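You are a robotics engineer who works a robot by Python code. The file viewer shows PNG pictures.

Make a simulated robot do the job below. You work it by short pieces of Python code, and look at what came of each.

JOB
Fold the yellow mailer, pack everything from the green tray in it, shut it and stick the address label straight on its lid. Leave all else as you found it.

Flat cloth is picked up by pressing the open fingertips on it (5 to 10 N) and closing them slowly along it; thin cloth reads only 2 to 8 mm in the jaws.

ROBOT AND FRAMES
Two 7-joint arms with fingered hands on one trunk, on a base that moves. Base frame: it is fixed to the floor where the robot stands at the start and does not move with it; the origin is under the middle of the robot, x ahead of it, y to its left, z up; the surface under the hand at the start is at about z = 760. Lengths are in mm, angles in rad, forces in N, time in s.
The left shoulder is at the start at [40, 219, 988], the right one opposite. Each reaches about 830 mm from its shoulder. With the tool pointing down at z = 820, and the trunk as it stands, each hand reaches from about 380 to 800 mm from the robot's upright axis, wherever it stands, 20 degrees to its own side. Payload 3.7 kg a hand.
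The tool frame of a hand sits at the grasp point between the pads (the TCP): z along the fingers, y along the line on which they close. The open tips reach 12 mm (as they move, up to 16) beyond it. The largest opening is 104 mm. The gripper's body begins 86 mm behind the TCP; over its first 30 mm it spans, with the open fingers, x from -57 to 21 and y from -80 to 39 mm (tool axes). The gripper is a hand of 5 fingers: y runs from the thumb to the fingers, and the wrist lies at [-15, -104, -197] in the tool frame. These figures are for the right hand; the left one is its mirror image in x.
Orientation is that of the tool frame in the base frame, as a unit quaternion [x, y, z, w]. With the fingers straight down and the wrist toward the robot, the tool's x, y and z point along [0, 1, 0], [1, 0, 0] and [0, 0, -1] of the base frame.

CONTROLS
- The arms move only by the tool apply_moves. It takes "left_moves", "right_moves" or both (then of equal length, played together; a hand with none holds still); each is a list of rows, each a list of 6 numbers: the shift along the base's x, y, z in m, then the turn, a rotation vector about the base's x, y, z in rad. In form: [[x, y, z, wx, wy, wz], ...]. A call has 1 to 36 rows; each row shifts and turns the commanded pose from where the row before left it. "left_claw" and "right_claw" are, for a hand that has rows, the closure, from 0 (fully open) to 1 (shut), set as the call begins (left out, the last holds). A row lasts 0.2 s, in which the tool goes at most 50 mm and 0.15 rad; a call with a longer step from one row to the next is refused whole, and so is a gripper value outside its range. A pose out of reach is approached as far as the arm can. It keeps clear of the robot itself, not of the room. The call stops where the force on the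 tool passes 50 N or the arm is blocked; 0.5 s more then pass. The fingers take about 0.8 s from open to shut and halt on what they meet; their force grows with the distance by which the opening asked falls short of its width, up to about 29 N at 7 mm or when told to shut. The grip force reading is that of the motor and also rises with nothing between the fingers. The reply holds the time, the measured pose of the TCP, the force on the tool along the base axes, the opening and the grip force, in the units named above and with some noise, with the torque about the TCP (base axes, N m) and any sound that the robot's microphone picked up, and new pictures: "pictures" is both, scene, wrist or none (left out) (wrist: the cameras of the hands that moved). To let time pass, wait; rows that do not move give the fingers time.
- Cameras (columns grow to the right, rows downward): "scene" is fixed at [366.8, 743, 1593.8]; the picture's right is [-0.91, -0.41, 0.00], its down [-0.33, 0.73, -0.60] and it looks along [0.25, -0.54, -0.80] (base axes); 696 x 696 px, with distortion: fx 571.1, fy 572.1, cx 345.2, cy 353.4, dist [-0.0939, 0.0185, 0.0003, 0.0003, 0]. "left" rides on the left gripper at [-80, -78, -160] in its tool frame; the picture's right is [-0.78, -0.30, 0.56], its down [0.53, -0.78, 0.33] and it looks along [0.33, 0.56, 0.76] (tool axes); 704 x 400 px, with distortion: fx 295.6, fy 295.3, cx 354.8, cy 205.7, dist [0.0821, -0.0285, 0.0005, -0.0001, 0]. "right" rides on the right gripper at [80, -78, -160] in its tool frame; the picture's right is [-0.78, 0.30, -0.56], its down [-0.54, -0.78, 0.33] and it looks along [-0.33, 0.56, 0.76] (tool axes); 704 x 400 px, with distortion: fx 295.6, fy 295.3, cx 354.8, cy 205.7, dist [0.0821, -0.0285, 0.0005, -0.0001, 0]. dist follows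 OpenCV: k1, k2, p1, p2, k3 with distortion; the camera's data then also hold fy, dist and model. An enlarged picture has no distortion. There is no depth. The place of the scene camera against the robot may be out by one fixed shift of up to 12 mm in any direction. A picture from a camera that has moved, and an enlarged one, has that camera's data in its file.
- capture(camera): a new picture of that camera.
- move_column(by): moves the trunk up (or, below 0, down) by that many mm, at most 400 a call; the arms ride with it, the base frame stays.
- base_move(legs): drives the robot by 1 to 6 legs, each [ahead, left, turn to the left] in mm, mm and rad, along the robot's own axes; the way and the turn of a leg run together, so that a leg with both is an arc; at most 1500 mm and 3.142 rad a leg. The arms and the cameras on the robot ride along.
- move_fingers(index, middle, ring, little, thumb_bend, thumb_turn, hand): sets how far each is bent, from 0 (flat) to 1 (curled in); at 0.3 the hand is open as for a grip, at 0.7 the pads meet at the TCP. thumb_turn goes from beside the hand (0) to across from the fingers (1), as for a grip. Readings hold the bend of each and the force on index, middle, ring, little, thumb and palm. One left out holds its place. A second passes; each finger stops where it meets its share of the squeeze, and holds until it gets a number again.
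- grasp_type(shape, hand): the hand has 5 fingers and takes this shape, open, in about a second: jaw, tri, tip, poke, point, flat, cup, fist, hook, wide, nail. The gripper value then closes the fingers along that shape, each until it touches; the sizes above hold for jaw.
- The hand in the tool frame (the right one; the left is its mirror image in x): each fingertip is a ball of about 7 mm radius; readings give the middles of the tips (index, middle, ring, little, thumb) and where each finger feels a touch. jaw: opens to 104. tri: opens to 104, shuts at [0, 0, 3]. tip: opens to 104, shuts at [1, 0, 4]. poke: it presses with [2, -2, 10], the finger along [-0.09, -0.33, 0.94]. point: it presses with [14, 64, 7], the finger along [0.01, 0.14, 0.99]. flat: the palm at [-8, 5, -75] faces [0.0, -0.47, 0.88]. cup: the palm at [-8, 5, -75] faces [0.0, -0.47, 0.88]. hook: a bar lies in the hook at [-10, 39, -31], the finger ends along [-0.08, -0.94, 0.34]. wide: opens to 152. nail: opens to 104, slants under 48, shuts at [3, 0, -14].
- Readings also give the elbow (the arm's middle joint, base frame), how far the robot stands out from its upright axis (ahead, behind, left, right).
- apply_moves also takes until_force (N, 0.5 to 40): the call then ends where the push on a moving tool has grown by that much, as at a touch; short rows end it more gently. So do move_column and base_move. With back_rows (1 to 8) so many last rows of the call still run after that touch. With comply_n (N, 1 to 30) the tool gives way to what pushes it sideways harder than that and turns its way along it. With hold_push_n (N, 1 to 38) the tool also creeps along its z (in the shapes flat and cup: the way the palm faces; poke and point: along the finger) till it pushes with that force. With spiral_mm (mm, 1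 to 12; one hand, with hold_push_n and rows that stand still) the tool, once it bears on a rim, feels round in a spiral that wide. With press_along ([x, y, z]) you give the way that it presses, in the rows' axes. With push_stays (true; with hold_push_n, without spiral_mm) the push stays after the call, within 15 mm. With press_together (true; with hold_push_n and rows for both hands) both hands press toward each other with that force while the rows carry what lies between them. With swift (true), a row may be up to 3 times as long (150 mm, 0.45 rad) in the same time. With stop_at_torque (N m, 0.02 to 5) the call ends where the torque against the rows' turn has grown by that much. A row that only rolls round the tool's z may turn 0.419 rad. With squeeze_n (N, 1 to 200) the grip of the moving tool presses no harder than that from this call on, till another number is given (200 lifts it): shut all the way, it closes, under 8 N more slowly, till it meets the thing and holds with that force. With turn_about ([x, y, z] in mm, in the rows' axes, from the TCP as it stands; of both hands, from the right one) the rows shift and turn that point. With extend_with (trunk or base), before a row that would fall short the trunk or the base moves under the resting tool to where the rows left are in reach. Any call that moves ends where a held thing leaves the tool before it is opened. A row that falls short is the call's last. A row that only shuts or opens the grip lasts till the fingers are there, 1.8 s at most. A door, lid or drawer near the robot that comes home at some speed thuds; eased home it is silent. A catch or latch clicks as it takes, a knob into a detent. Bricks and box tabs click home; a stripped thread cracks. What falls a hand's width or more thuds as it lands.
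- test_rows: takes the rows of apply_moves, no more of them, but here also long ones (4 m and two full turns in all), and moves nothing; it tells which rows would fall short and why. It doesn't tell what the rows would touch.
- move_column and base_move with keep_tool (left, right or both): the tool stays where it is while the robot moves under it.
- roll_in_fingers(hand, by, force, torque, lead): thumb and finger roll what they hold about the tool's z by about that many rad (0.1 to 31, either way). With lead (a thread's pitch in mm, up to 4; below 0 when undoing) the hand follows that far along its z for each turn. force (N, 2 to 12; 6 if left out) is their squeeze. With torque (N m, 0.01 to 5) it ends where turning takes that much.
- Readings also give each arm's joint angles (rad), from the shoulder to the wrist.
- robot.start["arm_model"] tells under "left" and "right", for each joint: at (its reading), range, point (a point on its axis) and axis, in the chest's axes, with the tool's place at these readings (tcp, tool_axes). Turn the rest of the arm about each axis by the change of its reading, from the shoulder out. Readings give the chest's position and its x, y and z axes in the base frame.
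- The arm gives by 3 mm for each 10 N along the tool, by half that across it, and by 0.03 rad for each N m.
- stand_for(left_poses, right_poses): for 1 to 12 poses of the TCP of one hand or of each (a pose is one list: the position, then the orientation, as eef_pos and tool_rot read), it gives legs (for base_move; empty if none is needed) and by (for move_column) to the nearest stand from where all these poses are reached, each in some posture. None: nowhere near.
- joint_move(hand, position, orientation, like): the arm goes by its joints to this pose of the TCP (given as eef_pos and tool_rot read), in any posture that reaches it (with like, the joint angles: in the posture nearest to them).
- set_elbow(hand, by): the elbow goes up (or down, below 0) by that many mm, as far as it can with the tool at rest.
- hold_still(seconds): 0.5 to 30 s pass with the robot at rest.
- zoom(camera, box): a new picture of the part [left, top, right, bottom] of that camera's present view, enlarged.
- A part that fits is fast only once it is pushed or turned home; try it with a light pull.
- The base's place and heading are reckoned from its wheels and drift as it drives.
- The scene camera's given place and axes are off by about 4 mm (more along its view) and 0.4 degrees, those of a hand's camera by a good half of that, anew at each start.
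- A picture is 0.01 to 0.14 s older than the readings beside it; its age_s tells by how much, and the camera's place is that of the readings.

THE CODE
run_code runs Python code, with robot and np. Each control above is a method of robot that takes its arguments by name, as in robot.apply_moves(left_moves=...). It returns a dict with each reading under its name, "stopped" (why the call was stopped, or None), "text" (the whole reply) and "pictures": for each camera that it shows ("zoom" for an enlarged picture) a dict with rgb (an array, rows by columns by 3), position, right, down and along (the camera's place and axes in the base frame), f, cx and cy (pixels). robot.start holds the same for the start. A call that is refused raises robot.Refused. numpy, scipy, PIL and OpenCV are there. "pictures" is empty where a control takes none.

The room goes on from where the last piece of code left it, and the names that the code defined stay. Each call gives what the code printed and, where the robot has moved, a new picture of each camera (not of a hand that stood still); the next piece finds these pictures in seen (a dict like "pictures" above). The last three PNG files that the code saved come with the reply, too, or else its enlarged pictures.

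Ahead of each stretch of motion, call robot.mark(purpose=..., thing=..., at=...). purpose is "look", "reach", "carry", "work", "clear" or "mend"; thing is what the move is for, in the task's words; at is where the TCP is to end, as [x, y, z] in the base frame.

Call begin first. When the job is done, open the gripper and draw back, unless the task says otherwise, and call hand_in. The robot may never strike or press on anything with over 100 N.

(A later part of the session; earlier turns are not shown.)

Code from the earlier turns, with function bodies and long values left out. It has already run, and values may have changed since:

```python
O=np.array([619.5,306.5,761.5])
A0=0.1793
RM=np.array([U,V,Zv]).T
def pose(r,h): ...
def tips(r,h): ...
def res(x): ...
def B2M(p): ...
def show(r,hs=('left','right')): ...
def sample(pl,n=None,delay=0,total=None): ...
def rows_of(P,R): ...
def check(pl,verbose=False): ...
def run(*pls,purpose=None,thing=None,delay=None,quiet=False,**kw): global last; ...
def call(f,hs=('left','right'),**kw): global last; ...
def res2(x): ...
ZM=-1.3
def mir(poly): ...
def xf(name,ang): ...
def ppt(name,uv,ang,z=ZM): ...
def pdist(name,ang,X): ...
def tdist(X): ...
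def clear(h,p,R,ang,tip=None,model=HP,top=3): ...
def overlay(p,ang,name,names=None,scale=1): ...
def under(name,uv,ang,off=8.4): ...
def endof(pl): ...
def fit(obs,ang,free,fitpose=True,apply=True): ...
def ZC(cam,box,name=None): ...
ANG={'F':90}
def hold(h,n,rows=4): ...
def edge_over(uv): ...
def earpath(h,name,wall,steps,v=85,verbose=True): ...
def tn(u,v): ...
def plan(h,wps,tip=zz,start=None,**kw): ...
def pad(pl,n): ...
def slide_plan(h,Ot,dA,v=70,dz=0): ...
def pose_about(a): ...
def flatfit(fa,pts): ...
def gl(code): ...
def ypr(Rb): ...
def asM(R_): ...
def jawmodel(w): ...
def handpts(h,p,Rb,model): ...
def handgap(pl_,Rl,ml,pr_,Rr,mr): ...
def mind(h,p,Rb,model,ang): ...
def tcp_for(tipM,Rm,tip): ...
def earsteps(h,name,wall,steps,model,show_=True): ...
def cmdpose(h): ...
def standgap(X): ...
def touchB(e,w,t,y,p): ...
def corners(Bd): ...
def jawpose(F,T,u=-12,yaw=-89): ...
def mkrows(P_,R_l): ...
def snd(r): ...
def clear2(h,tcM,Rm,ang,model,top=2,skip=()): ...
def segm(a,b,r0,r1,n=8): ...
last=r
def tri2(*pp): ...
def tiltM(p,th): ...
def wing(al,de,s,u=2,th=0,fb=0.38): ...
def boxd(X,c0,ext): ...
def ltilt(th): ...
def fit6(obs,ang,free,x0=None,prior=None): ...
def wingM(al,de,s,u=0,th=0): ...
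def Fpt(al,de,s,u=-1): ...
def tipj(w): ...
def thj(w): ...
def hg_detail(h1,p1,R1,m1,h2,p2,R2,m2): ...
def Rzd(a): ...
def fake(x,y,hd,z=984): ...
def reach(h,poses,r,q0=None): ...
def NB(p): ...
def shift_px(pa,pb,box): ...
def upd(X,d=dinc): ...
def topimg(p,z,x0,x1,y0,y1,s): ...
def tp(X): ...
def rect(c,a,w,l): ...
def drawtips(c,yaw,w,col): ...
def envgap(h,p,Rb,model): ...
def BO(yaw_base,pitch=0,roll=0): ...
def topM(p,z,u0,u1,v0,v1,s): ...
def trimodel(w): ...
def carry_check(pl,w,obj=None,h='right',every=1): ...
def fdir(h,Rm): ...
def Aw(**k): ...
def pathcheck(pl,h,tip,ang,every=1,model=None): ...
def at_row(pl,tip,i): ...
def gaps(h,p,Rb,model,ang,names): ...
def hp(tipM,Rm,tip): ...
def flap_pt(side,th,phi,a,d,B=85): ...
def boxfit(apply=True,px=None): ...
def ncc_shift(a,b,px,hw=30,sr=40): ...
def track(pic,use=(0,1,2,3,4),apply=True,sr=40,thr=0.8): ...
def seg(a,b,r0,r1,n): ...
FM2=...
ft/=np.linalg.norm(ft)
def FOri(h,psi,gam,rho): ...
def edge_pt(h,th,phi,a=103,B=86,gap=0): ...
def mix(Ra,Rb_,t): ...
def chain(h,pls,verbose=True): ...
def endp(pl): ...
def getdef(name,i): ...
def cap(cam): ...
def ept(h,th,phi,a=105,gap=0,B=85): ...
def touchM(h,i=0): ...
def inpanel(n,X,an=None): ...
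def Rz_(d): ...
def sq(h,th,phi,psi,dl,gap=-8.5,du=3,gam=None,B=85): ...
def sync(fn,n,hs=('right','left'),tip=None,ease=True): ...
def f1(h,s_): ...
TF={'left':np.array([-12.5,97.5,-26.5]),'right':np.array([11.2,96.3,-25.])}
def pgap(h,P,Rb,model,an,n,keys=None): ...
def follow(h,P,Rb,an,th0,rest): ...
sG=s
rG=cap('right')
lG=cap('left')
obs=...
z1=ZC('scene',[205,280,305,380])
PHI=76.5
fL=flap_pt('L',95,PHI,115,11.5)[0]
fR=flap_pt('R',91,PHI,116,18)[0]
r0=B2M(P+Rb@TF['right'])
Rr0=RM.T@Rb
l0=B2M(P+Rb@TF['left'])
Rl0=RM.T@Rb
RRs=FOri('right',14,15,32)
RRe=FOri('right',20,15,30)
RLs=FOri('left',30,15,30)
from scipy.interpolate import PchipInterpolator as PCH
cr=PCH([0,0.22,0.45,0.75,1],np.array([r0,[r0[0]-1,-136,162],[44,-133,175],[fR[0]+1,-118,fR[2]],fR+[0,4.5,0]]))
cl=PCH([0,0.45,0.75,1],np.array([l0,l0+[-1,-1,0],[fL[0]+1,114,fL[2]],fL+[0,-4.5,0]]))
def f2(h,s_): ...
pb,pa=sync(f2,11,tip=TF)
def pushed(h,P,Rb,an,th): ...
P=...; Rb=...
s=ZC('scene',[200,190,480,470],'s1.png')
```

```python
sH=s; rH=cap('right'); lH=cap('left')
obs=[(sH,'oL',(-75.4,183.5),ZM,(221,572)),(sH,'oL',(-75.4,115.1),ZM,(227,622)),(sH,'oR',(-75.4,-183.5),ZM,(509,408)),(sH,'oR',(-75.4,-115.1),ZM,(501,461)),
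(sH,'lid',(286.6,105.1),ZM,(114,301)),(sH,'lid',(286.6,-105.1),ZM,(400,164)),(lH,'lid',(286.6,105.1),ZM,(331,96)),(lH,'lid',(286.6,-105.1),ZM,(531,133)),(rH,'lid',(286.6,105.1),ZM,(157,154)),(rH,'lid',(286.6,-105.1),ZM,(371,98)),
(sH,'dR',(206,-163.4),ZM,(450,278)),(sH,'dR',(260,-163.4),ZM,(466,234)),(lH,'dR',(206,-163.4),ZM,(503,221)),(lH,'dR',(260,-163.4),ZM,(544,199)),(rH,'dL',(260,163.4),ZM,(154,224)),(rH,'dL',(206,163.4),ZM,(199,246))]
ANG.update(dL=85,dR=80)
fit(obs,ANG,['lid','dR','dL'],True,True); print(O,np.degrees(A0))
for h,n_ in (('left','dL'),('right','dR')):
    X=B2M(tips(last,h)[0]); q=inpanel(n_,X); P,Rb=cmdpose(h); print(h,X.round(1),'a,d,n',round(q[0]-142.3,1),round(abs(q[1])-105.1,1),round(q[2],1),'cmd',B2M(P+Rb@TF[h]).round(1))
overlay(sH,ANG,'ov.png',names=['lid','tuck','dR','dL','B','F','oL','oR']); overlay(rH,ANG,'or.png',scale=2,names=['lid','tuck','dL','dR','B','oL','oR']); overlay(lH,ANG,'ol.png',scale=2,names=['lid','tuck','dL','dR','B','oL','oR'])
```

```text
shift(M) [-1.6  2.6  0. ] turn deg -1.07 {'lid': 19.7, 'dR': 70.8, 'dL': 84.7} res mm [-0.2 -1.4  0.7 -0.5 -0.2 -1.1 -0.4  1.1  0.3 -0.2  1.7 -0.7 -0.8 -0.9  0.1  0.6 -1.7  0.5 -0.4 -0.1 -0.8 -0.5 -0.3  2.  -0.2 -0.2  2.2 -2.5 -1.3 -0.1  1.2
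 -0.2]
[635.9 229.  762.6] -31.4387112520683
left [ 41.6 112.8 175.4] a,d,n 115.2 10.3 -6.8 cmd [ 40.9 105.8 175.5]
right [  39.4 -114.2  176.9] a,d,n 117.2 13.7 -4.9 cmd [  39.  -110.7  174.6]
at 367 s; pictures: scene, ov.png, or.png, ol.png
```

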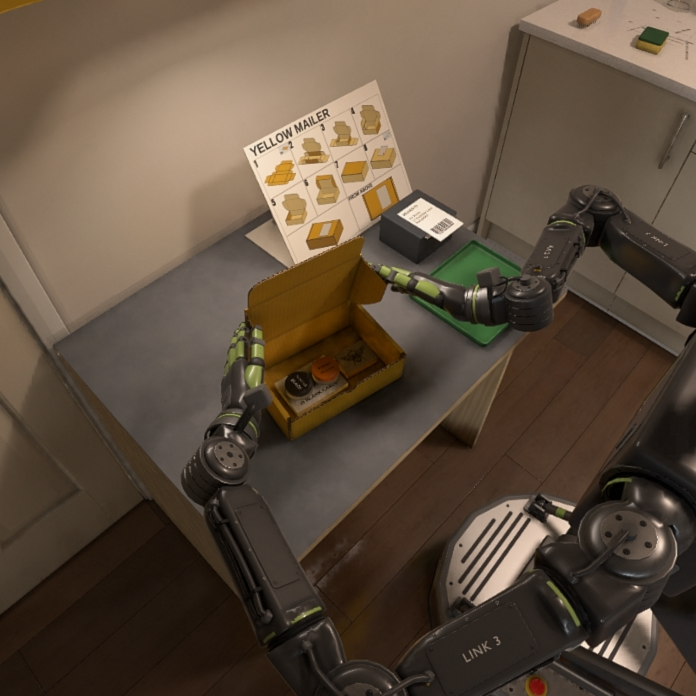

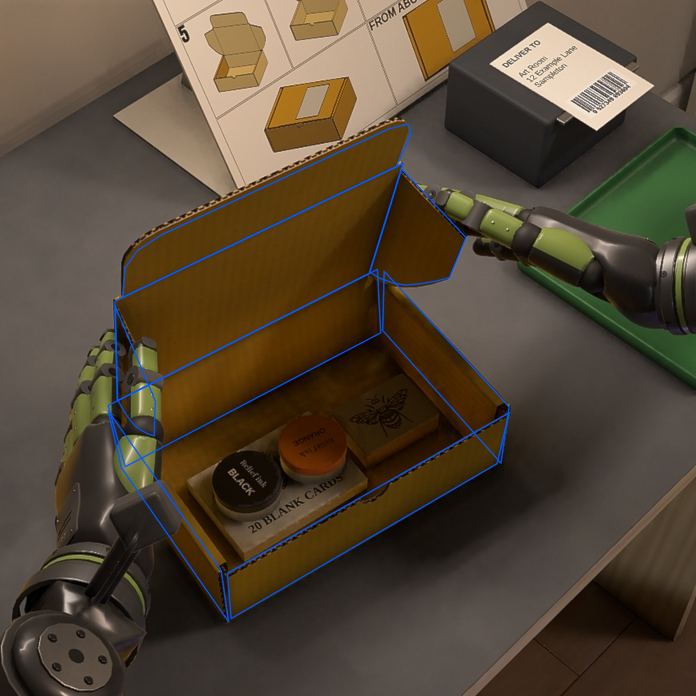

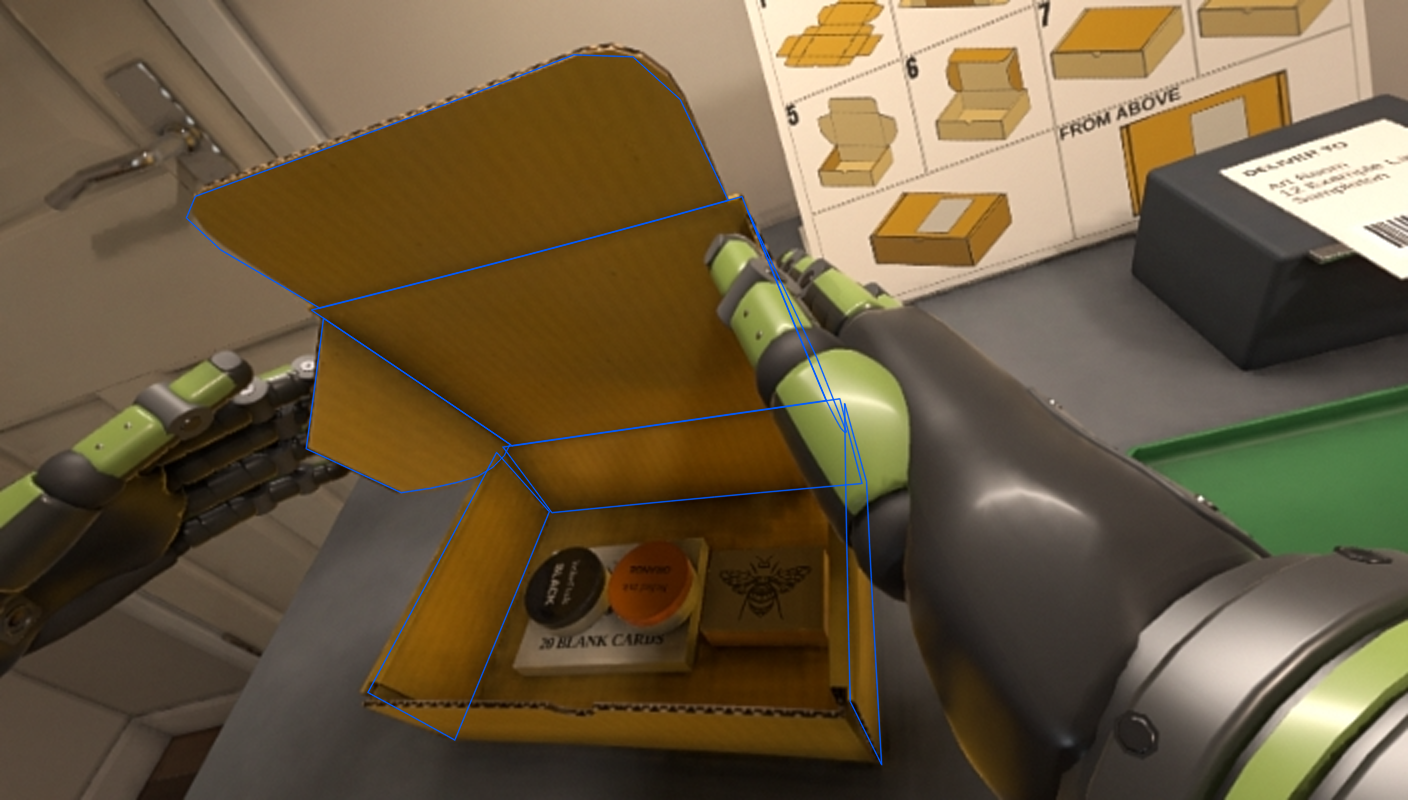

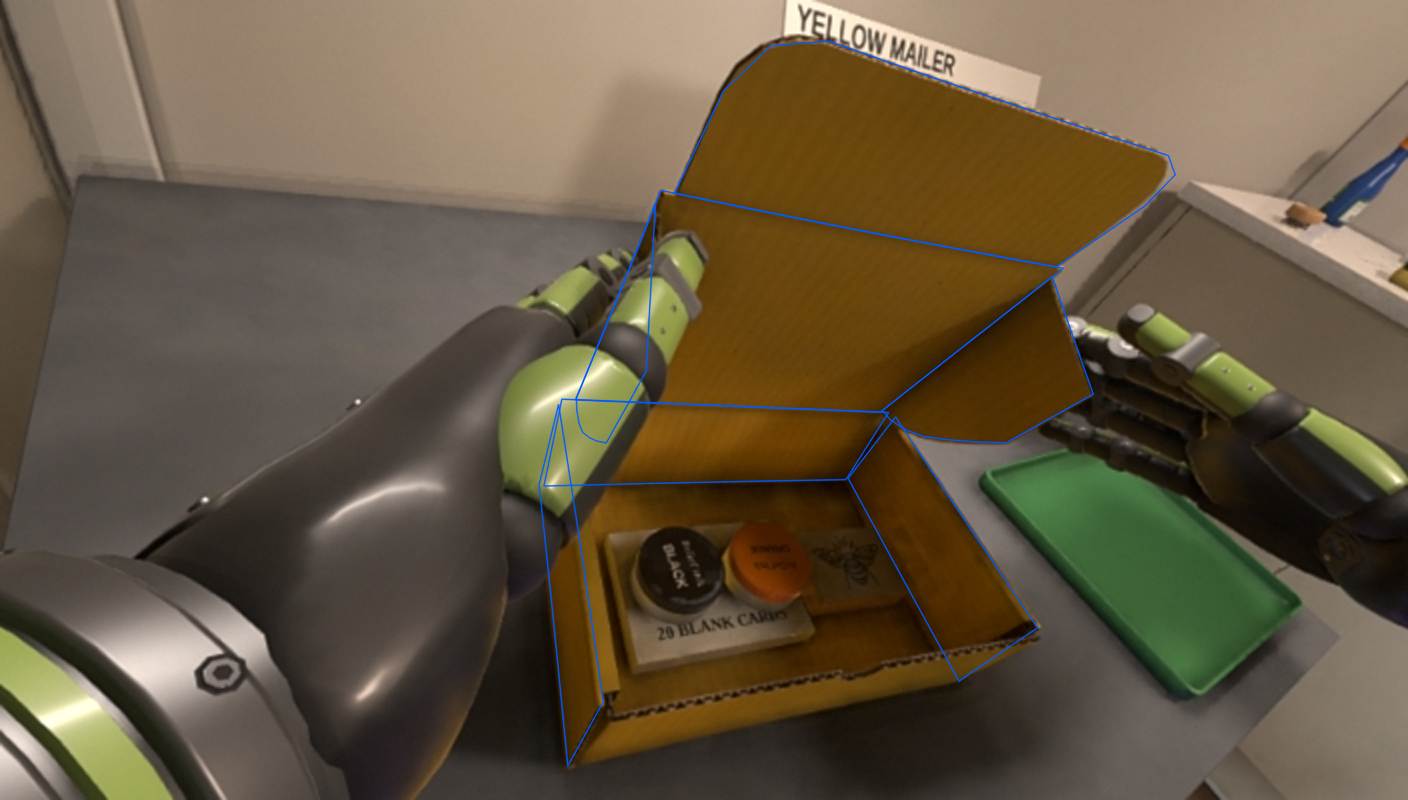

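```python
def cur(h,T_): P,Rb=cmdpose(h); return B2M(P+Rb@T_),RM.T@Rb
r0,Rr0=cur('right',TF['right']); l0,Rl0=cur('left',TF['left']); print(r0,l0)
pb=plan('right',[(r0+[-1.5,6.5,0],Rr0,14)],tip=TF['right']); pa=plan('left',[(l0+[0,-5.5,0],Rl0,14)],tip=TF['left'])
r=run(pb,pa,purpose='work',thing='hold both dust flaps square')
for h in ('left','right'): print(last[h+'_fingertips'],last.get(h+'_touch'))
sH=ZC('scene',[200,190,480,470]); rH=cap('right'); lH=cap('left')
ANG.update(dL=100,dR=88)
overlay(sH,ANG,'ov.png',names=['lid','tuck','dR','dL','B','F','oL','oR']); overlay(rH,ANG,'or.png',scale=2,names=['lid','tuck','dL','dR','B','oL','oR']); overlay(lH,ANG,'ol.png',scale=2,names=['lid','tuck','dL','dR','B','oL','oR'])
```

```text
[  39.  -110.7  174.6] [ 40.9 105.8 175.5]
t 367.7 stopped None
right tcpM [-51.6 -74.9 144.4] F(M) [-0.  -5.3 -2. ] w 96.1 ff [6.3, 0.1, 0.1, 0.0, 0.0, 0.0] q [1.459, 0.361, -1.456, 2.135, 0.365, -1.454, 2.534] idxM [  38.5 -112.1  176.9]
left tcpM [-51.5  85.9 142. ] F(M) [ 0.6  5.5 -0.5] w 0.0 ff [6.1, 0.0, 0.0, 0.1, 0.1, 0.0] q [1.307, 1.232, -1.227, 1.587, 2.391, -0.808, 0.126] idxM [ 43.9 108.5 175.6]
>> left joints allow a turn about the tool's z of: [1.571, -2.443]
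>> right joints allow a turn about the tool's z of: [1.222, -6.283]
[[-12.4, 99.1, -27.6], [11.0, 106.0, -19.9], [32.3, 97.8, -23.3], [55.2, 75.0, -36.9], [-40.8, 55.5, -47.0]] [[-13.7, 99.6, -24.1], None, None, None, None]
[[11.1, 97.9, -29.4], [-11.4, 105.9, -19.0], [-32.9, 96.3, -24.2], [-55.0, 76.2, -36.0], [41.1, 55.8, -47.2]] [[13.1, 96.3, -24.5], None, None, None, None]
at 368 s; pictures: scene, right, left, ov.png, or.png, ol.png
```

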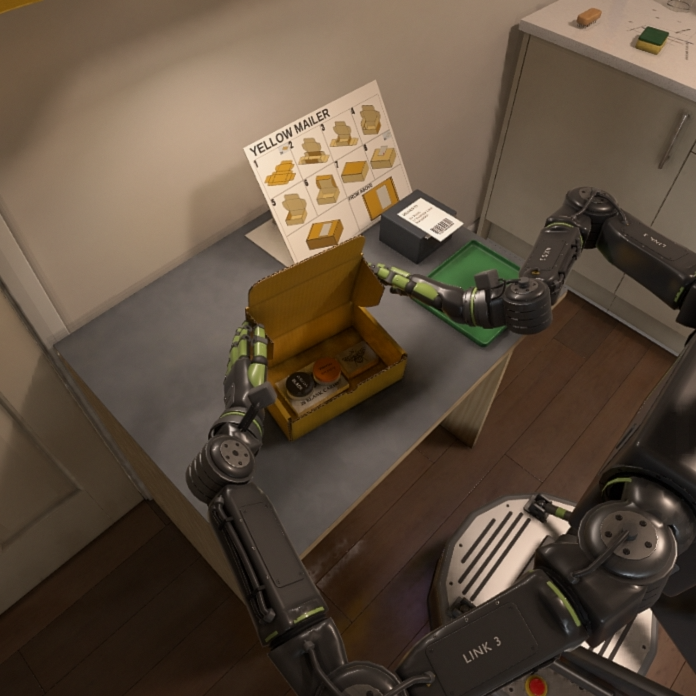

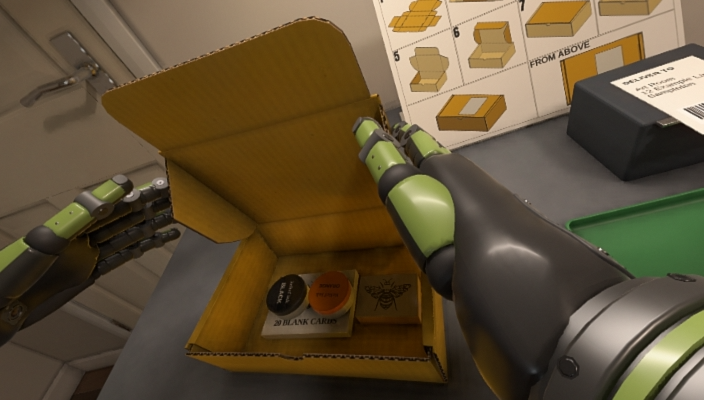

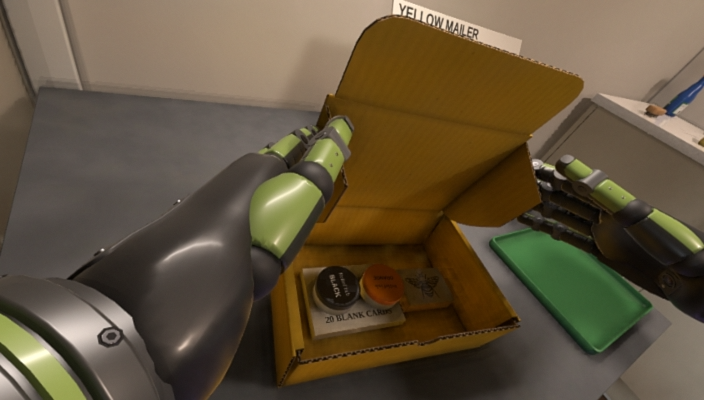

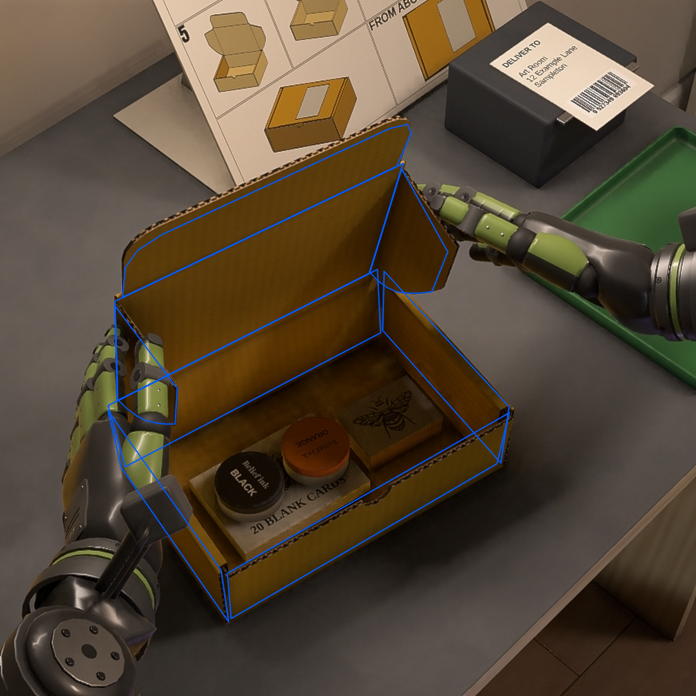

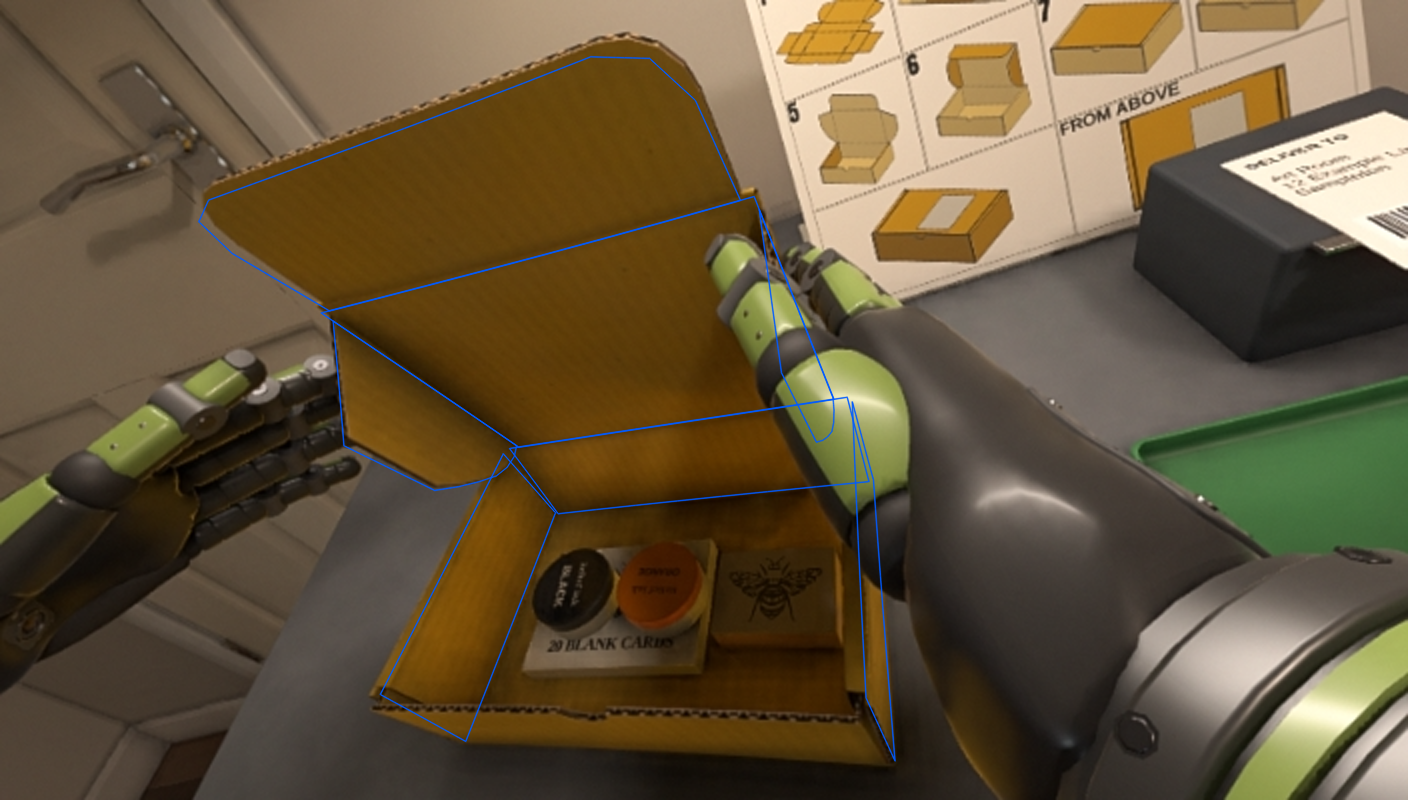

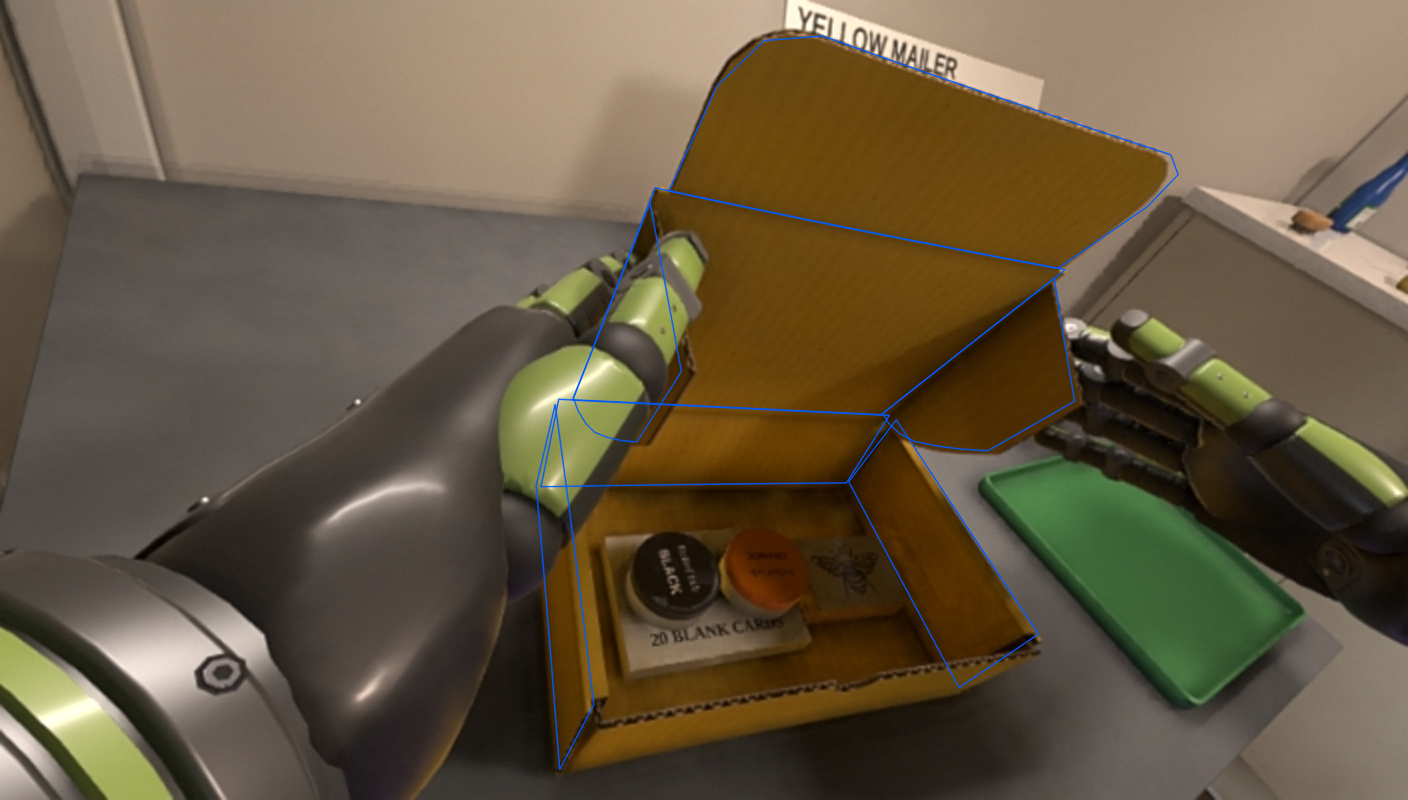

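```python
obs=[(sH,'oL',(-75.4,183.5),ZM,(221,572)),(sH,'oL',(-75.4,115.1),ZM,(227,622)),(sH,'oR',(-75.4,-183.5),ZM,(513,411)),(sH,'oR',(-75.4,-115.1),ZM,(504,464)),
(sH,'lid',(286.6,105.1),ZM,(115,298)),(sH,'lid',(286.6,-105.1),ZM,(402,163)),(lH,'lid',(286.6,105.1),ZM,(328,95)),(lH,'lid',(286.6,-105.1),ZM,(532,135)),(rH,'lid',(286.6,105.1),ZM,(161,153)),(rH,'lid',(286.6,-105.1),ZM,(378,94)),
(sH,'dR',(206,-163.4),ZM,(445,288)),(sH,'dR',(260,-163.4),ZM,(459,244)),(lH,'dR',(206,-163.4),ZM,(498,227)),(lH,'dR',(260,-163.4),ZM,(541,202)),(rH,'dL',(260,163.4),ZM,(173,221)),(rH,'dL',(206,163.4),ZM,(218,243))]
fit(obs,ANG,['lid','dR','dL'],True,True); print(O,np.degrees(A0))
for h,n_ in (('left','dL'),('right','dR')):
    X=B2M(tips(last,h)[0]); q=inpanel(n_,X); P,Rb=cmdpose(h); print(h,X.round(1),'a,d,n',round(q[0]-142.3,1),round(abs(q[1])-105.1,1),round(q[2],1),'cmd',B2M(P+Rb@TF[h]).round(1))
def Bof(phi): return float(np.interp(phi,[55,75],[90,85]))
def lidang(phi,**k): return Aw(B=Bof(phi),lid=180-Bof(phi)-phi,**k)
def carry(p0,an0,an1):
    R0_,t0=xf('lid',an0); R1,t1=xf('lid',an1); return R1@(R0_.T@(p0-t0))+t1
PH0=180-ANG['B']-ANG['lid']; print(PH0)
r0,Rr0=cur('right',TF['right']); l0,Rl0=cur('left',TF['left']); an0=dict(ANG)
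def f3(h,s_):
    phi=np.interp(s_,[0,0.3,1],[PH0,PH0-2,57]); an=lidang(phi)
    if h=='right': return carry(r0+[0,np.interp(s_,[0,0.3],[0,2.5]),0],an0,an),FOri('right',np.interp(s_,[0,0.3,0.7,1],[20,8,9,16]),15,30)
    return carry(l0,an0,an),FOri('left',30,15,30)
pb,pa=sync(f3,10,tip=TF); check(pb); check(pa)
ts=np.linspace(0,1,11); ss=0.6*(1-np.cos(np.pi*ts))/2+0.4*ts
for h,pl in (('right',pb),('left',pa)):
  for s_,P,R_ in zip(ss,*sample(pl)):
    phi=np.interp(s_,[0,0.3,1],[PH0,PH0-2,57]); Rb=R_.as_matrix(); Pm=P+RM@[0,-7 if h=='right' else 7,0]
    print(h[0],round(phi),B2M(P+Rb@TF[h]),gaps(h,Pm,Rb,FM2,lidang(phi,dR=90,dL=100),['dL','dR','lid','tuck','oL','oR']))
```

```text
shift(M) [-1.7 -0.5  0. ] turn deg -0.53 {'lid': 19.0, 'dR': 81.4, 'dL': 101.9} res mm [-0.  -0.8  0.9  0.1 -1.4 -1.2 -1.   0.9 -0.1  0.2  1.7 -0.3  0.1 -1.9  1.7 -0.5  0.1  1.6 -0.3  2.4 -2.5 -0.6 -1.4  1.6  2.  -1.8  2.5 -1.8 -0.  -0.5  0.1
  0.8]
[634.2 229.4 762.6] -31.964734710600137
left [ 44.6 109.5 175.6] a,d,n 114.6 7.1 -6.0 cmd [ 41.2 100.7 175.1]
right [  41.3 -111.2  176.9] a,d,n 116.6 11.9 -4.4 cmd [  40.5 -102.6  174.5]
76.01882525229166
right start offset [ 0. -0.  0.] 1.2
left start offset [-0.  0.  0.] 1.3
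right rows 10 margin 0.21 err 0.0 elbow z 825
every row is in reach
right fingertips at the last pose, as now bent (base frame): [[582.0, 140.0, 920.0], [585.0, 130.0, 898.0], [568.0, 124.0, 881.0], [538.0, 124.0, 868.0], [551.0, 173.0, 952.0]]
left rows 10 margin 0.5 err 0.0 elbow z 928
every row is in reach
left fingertips at the last pose, as now bent (base frame): [[690.0, 313.0, 918.0], [703.0, 314.0, 897.0], [705.0, 331.0, 880.0], [697.0, 362.0, 867.0], [653.0, 338.0, 951.0]]
r 76 [  40.5 -102.6  174.5] idx/dR -3 idx/lid 4 mid/dR 5 mid/lid 8
r 76 [  39.8 -102.1  174.3] idx/dR -4 idx/lid 4 mid/dR 5 mid/lid 8
r 75 [  38.8 -101.4  173.9] idx/dR -4 idx/lid 4 mid/dR 5 mid/lid 8
r 74 [  37.3 -100.6  173.4] idx/dR -5 idx/lid 4 mid/dR 5 mid/lid 8
r 72 [  32.9 -100.1  171.9] idx/dR -6 idx/lid 4 mid/dR 5 mid/lid 9
r 69 [  26.1 -100.1  169.1] idx/dR -6 idx/lid 4 mid/dR 5 mid/lid 10
r 66 [  19.5 -100.1  166.1] idx/dR -6 idx/lid 4 mid/dR 5 mid/lid 11
r 63 [  13.4 -100.1  162.9] idx/dR -6 idx/lid 3 mid/dR 5 mid/lid 11
r 60 [   8.4 -100.1  160. ] idx/dR -6 idx/lid 3 mid/dR 4 mid/lid 12
r 58 [   4.6 -100.1  157.6] idx/dR -6 idx/lid 3 mid/dR 4 mid/lid 12
r 57 [   2.1 -100.1  155.9] idx/dR -6 idx/lid 3 mid/dR 4 mid/lid 12
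l 76 [ 41.2 100.7 175.1] idx/dL -4 mid/dL 3 mid/lid 4 idx/lid 4
l 76 [ 40.5 100.7 174.8] idx/dL -4 mid/dL 3 mid/lid 4 idx/lid 4
l 75 [ 39.4 100.7 174.5] idx/dL -4 mid/dL 3 idx/lid 4 mid/lid 4
l 74 [ 37.9 100.7 174. ] idx/dL -4 mid/dL 3 idx/lid 4 mid/lid 4
l 72 [ 33.6 100.7 172.5] idx/dL -4 mid/dL 3 idx/lid 4 mid/lid 5
l 69 [ 26.7 100.7 169.8] idx/dL -4 mid/dL 3 idx/lid 4 mid/lid 6
l 66 [ 20.  100.7 166.8] idx/dL -4 mid/dL 3 idx/lid 4 mid/lid 7
l 63 [ 14.  100.7 163.6] idx/dL -4 mid/dL 4 idx/lid 4 mid/lid 8
l 60 [  8.9 100.7 160.7] idx/dL -4 mid/dL 4 idx/lid 4 mid/lid 9
l 58 [  5.1 100.7 158.3] idx/dL -4 mid/dL 4 idx/lid 4 mid/lid 10
l 57 [  2.6 100.7 156.7] idx/dL -4 mid/dL 4 idx/lid 4 mid/lid 10
at 368 s; pictures: scene
```

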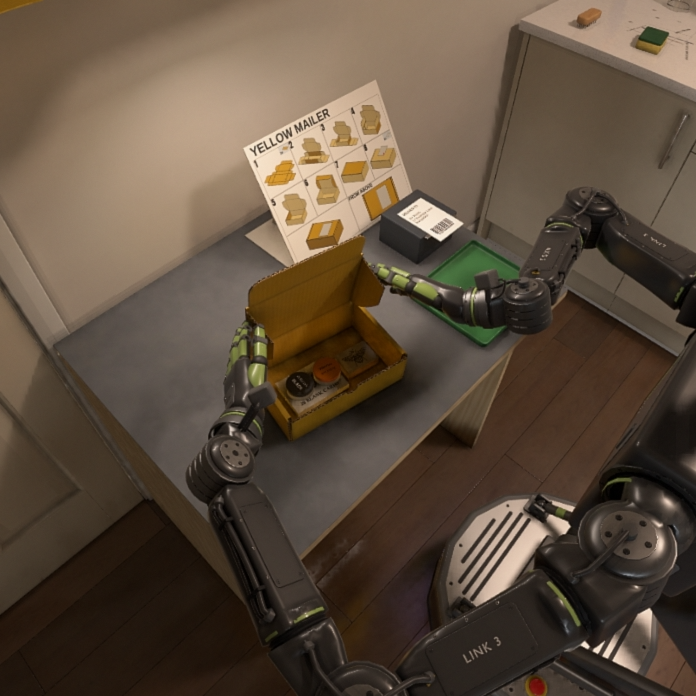

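```python
r=run(pb,pa,purpose='work',thing='lower the lid with the dust flaps inside the walls')
for h in ('left','right'): print(last[h+'_fingertips'],last.get(h+'_touch'))
sH=ZC('scene',[200,190,480,470]); rH=cap('right'); lH=cap('left')
an=lidang(57,dL=100,dR=90)
overlay(sH,an,'ov.png',names=['lid','tuck','dR','dL','B','F','oL','oR']); overlay(rH,an,'or.png',scale=2,names=['lid','tuck','dL','dR','B','oL','oR']); overlay(lH,an,'ol.png',scale=2,names=['lid','tuck','dL','dR','B','oL','oR'])
```

```text
t 371.1 stopped None
right tcpM [-85.3 -61.4 125.9] F(M) [ 0.3 -1.3 -0.3] w 96.1 ff [1.1, 0.0, 0.0, 0.0, 0.1, 0.0] q [1.45, 0.218, -1.518, 2.157, 0.302, -1.663, 2.653] idxM [ -4.3 -88.2 155.3]
left tcpM [-91.4  84.6 125.5] F(M) [0.3 0.4 0.9] w 95.9 ff [1.3, 0.1, 0.0, 0.0, 0.0, 0.0] q [1.223, 1.339, -1.203, 1.691, 2.468, -0.805, 0.03] idxM [ -2.9  96.8 155.6]
>> left joints allow a turn about the tool's z of: [1.745, -2.618]
>> right joints allow a turn about the tool's z of: [0.873, -1.92]
[[-13.8, 91.2, -19.6], [11.0, 106.0, -19.9], [32.3, 97.8, -23.3], [55.2, 75.0, -36.9], [-40.8, 55.5, -47.0]] [[-18.6, 96.8, -16.0], None, None, None, None]
[[16.2, 87.3, -16.4], [-11.4, 105.9, -19.0], [-32.9, 96.3, -24.2], [-55.0, 76.2, -36.0], [41.1, 55.8, -47.2]] [[19.6, 89.6, -11.8], None, None, None, None]
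at 372 s; pictures: scene, right, left, ov.png, or.png, ol.png
```

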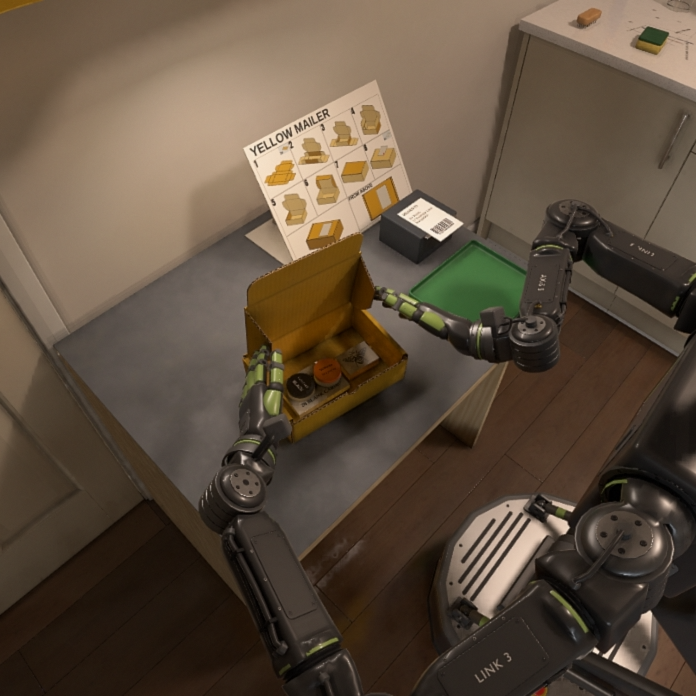

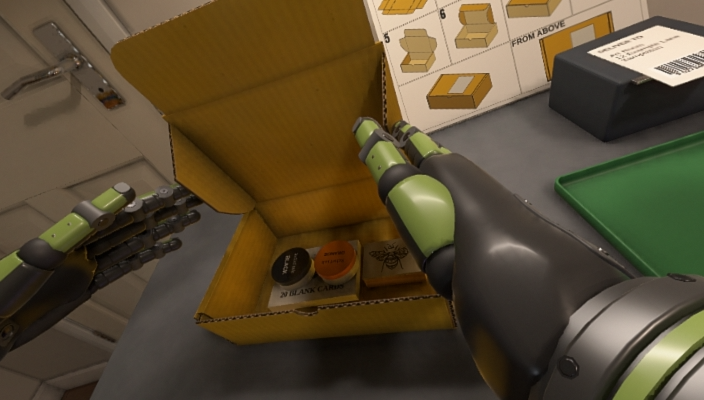

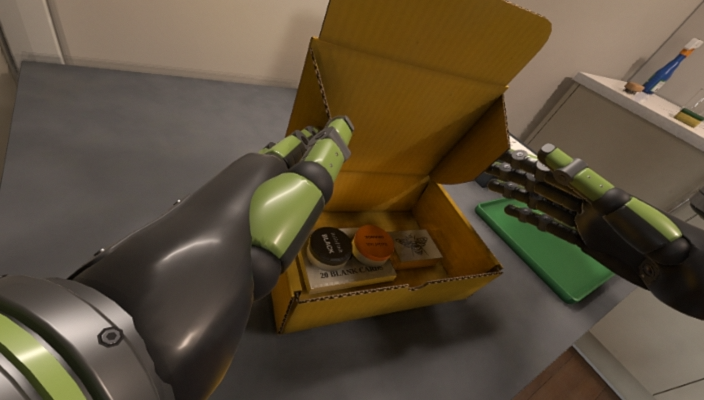

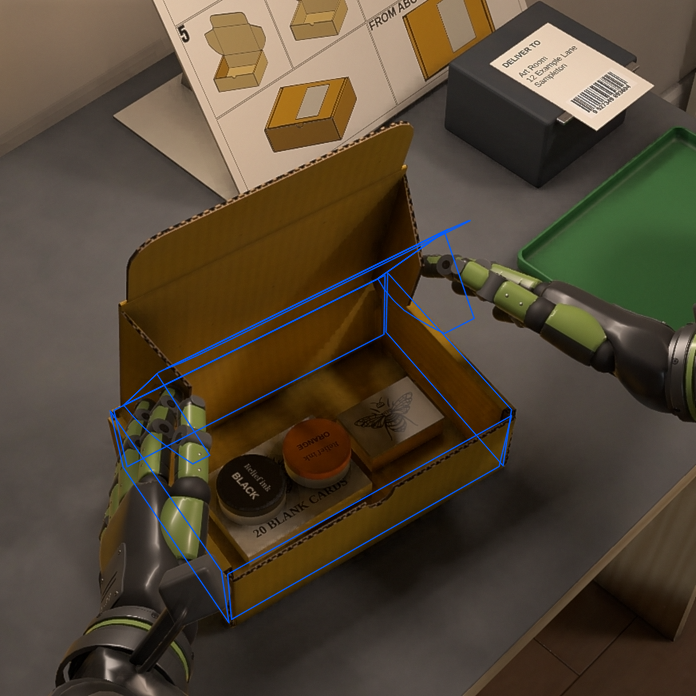

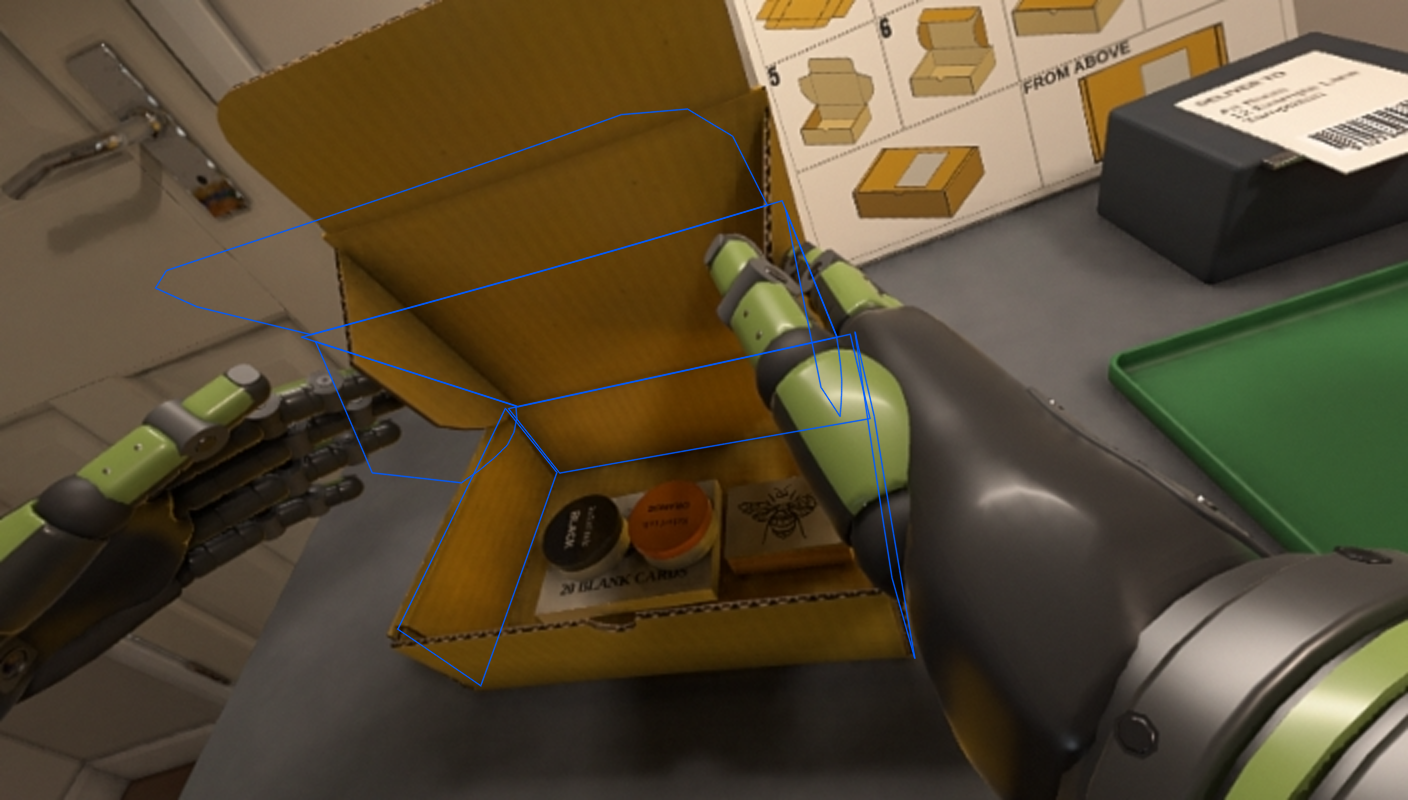

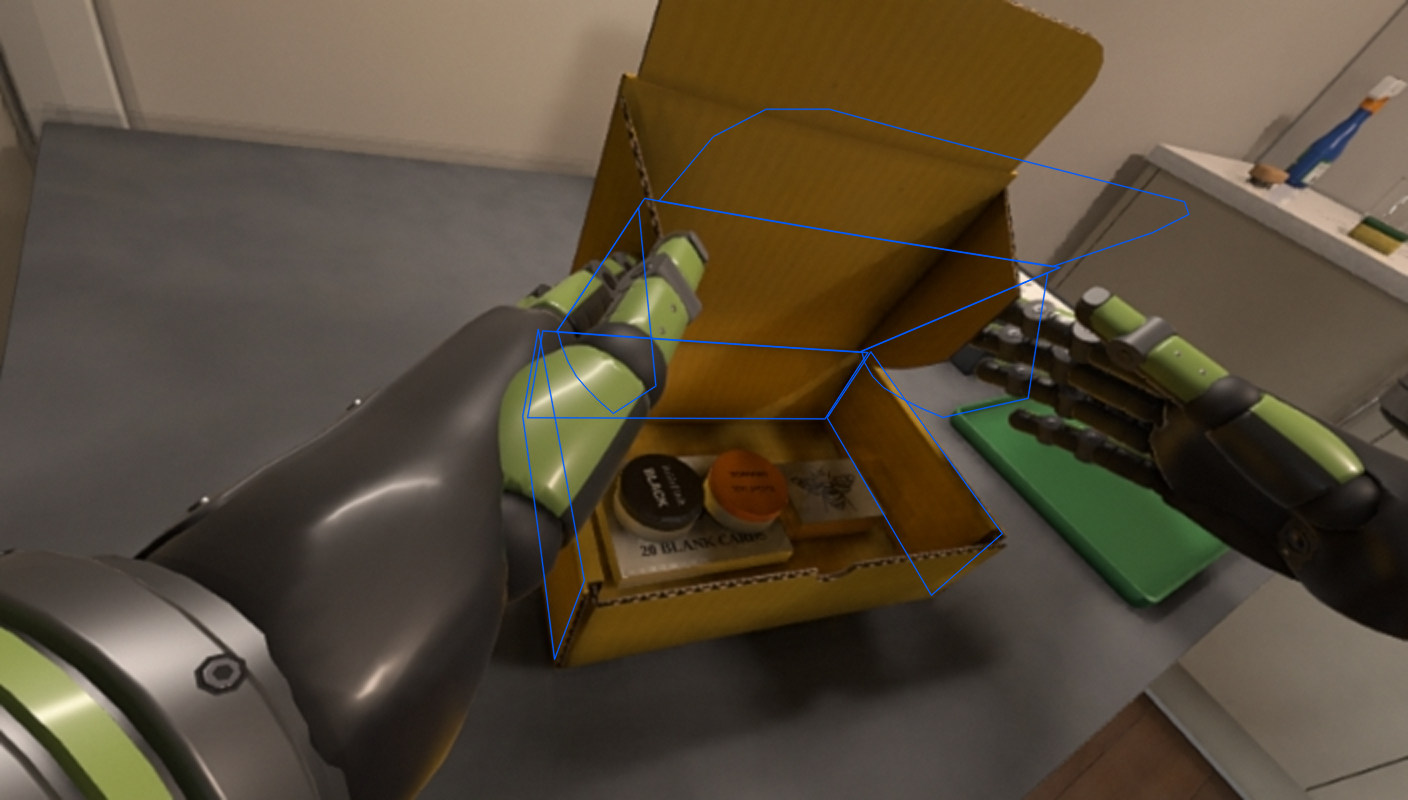

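```python
obs=[(sH,'oL',(-75.4,183.5),ZM,(223,573)),(sH,'oL',(-75.4,115.1),ZM,(229,623)),(sH,'oR',(-75.4,-183.5),ZM,(514,412)),(sH,'oR',(-75.4,-115.1),ZM,(505,465)),(sH,'oL',(75.4,183.5),ZM,(109,413)),
(sH,'lid',(286.6,105.1),ZM,(120,303)),(sH,'lid',(286.6,-105.1),ZM,(405,167)),(lH,'lid',(286.6,105.1),ZM,(311,38)),(lH,'lid',(286.6,-105.1),ZM,(507,86)),(rH,'lid',(286.6,105.1),ZM,(163,118)),(rH,'lid',(286.6,-105.1),ZM,(382,44)),
(sH,'dR',(260,-163.4),ZM,(421,257)),(lH,'dR',(260,-163.4),ZM,(509,143)),(rH,'dL',(260,163.4),ZM,(176,181)),(rH,'dL',(206,163.4),ZM,(221,213))]
ANG.update(dL=108,dR=115)
fit(obs,ANG,['lid','dR','dL'],True,True); print(O,np.degrees(A0))
# tuck angle and length from its top edge
ztk=ZC('scene',[235,220,375,360])
for tk in (1,):
    overlay(ztk,Aw(tuck=tk),'o1.png',names=['lid','tuck']); overlay(lH,Aw(tuck=tk),'ol.png',scale=2,names=['lid','tuck','dL','dR'])
```

```text
shift(M) [-2.4  0.4  0. ] turn deg 0.41 {'lid': 17.6, 'dR': 104.7, 'dL': 101.4} res mm [ 0.4  0.8  1.3  1.8 -1.  -0.9 -0.7  1.2  1.2  0.9 -4.  -3.2 -1.9 -4.2  0.3 -0.4  2.8  2.3  0.2  1.1  0.8 -0.5  2.9 -0.  -4.8  4.1  0.9  1.2 -0.5 -0.2]
[632.4 231.  762.6] -31.55409041986235
at 372 s; pictures: o1.png, ol.png
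```

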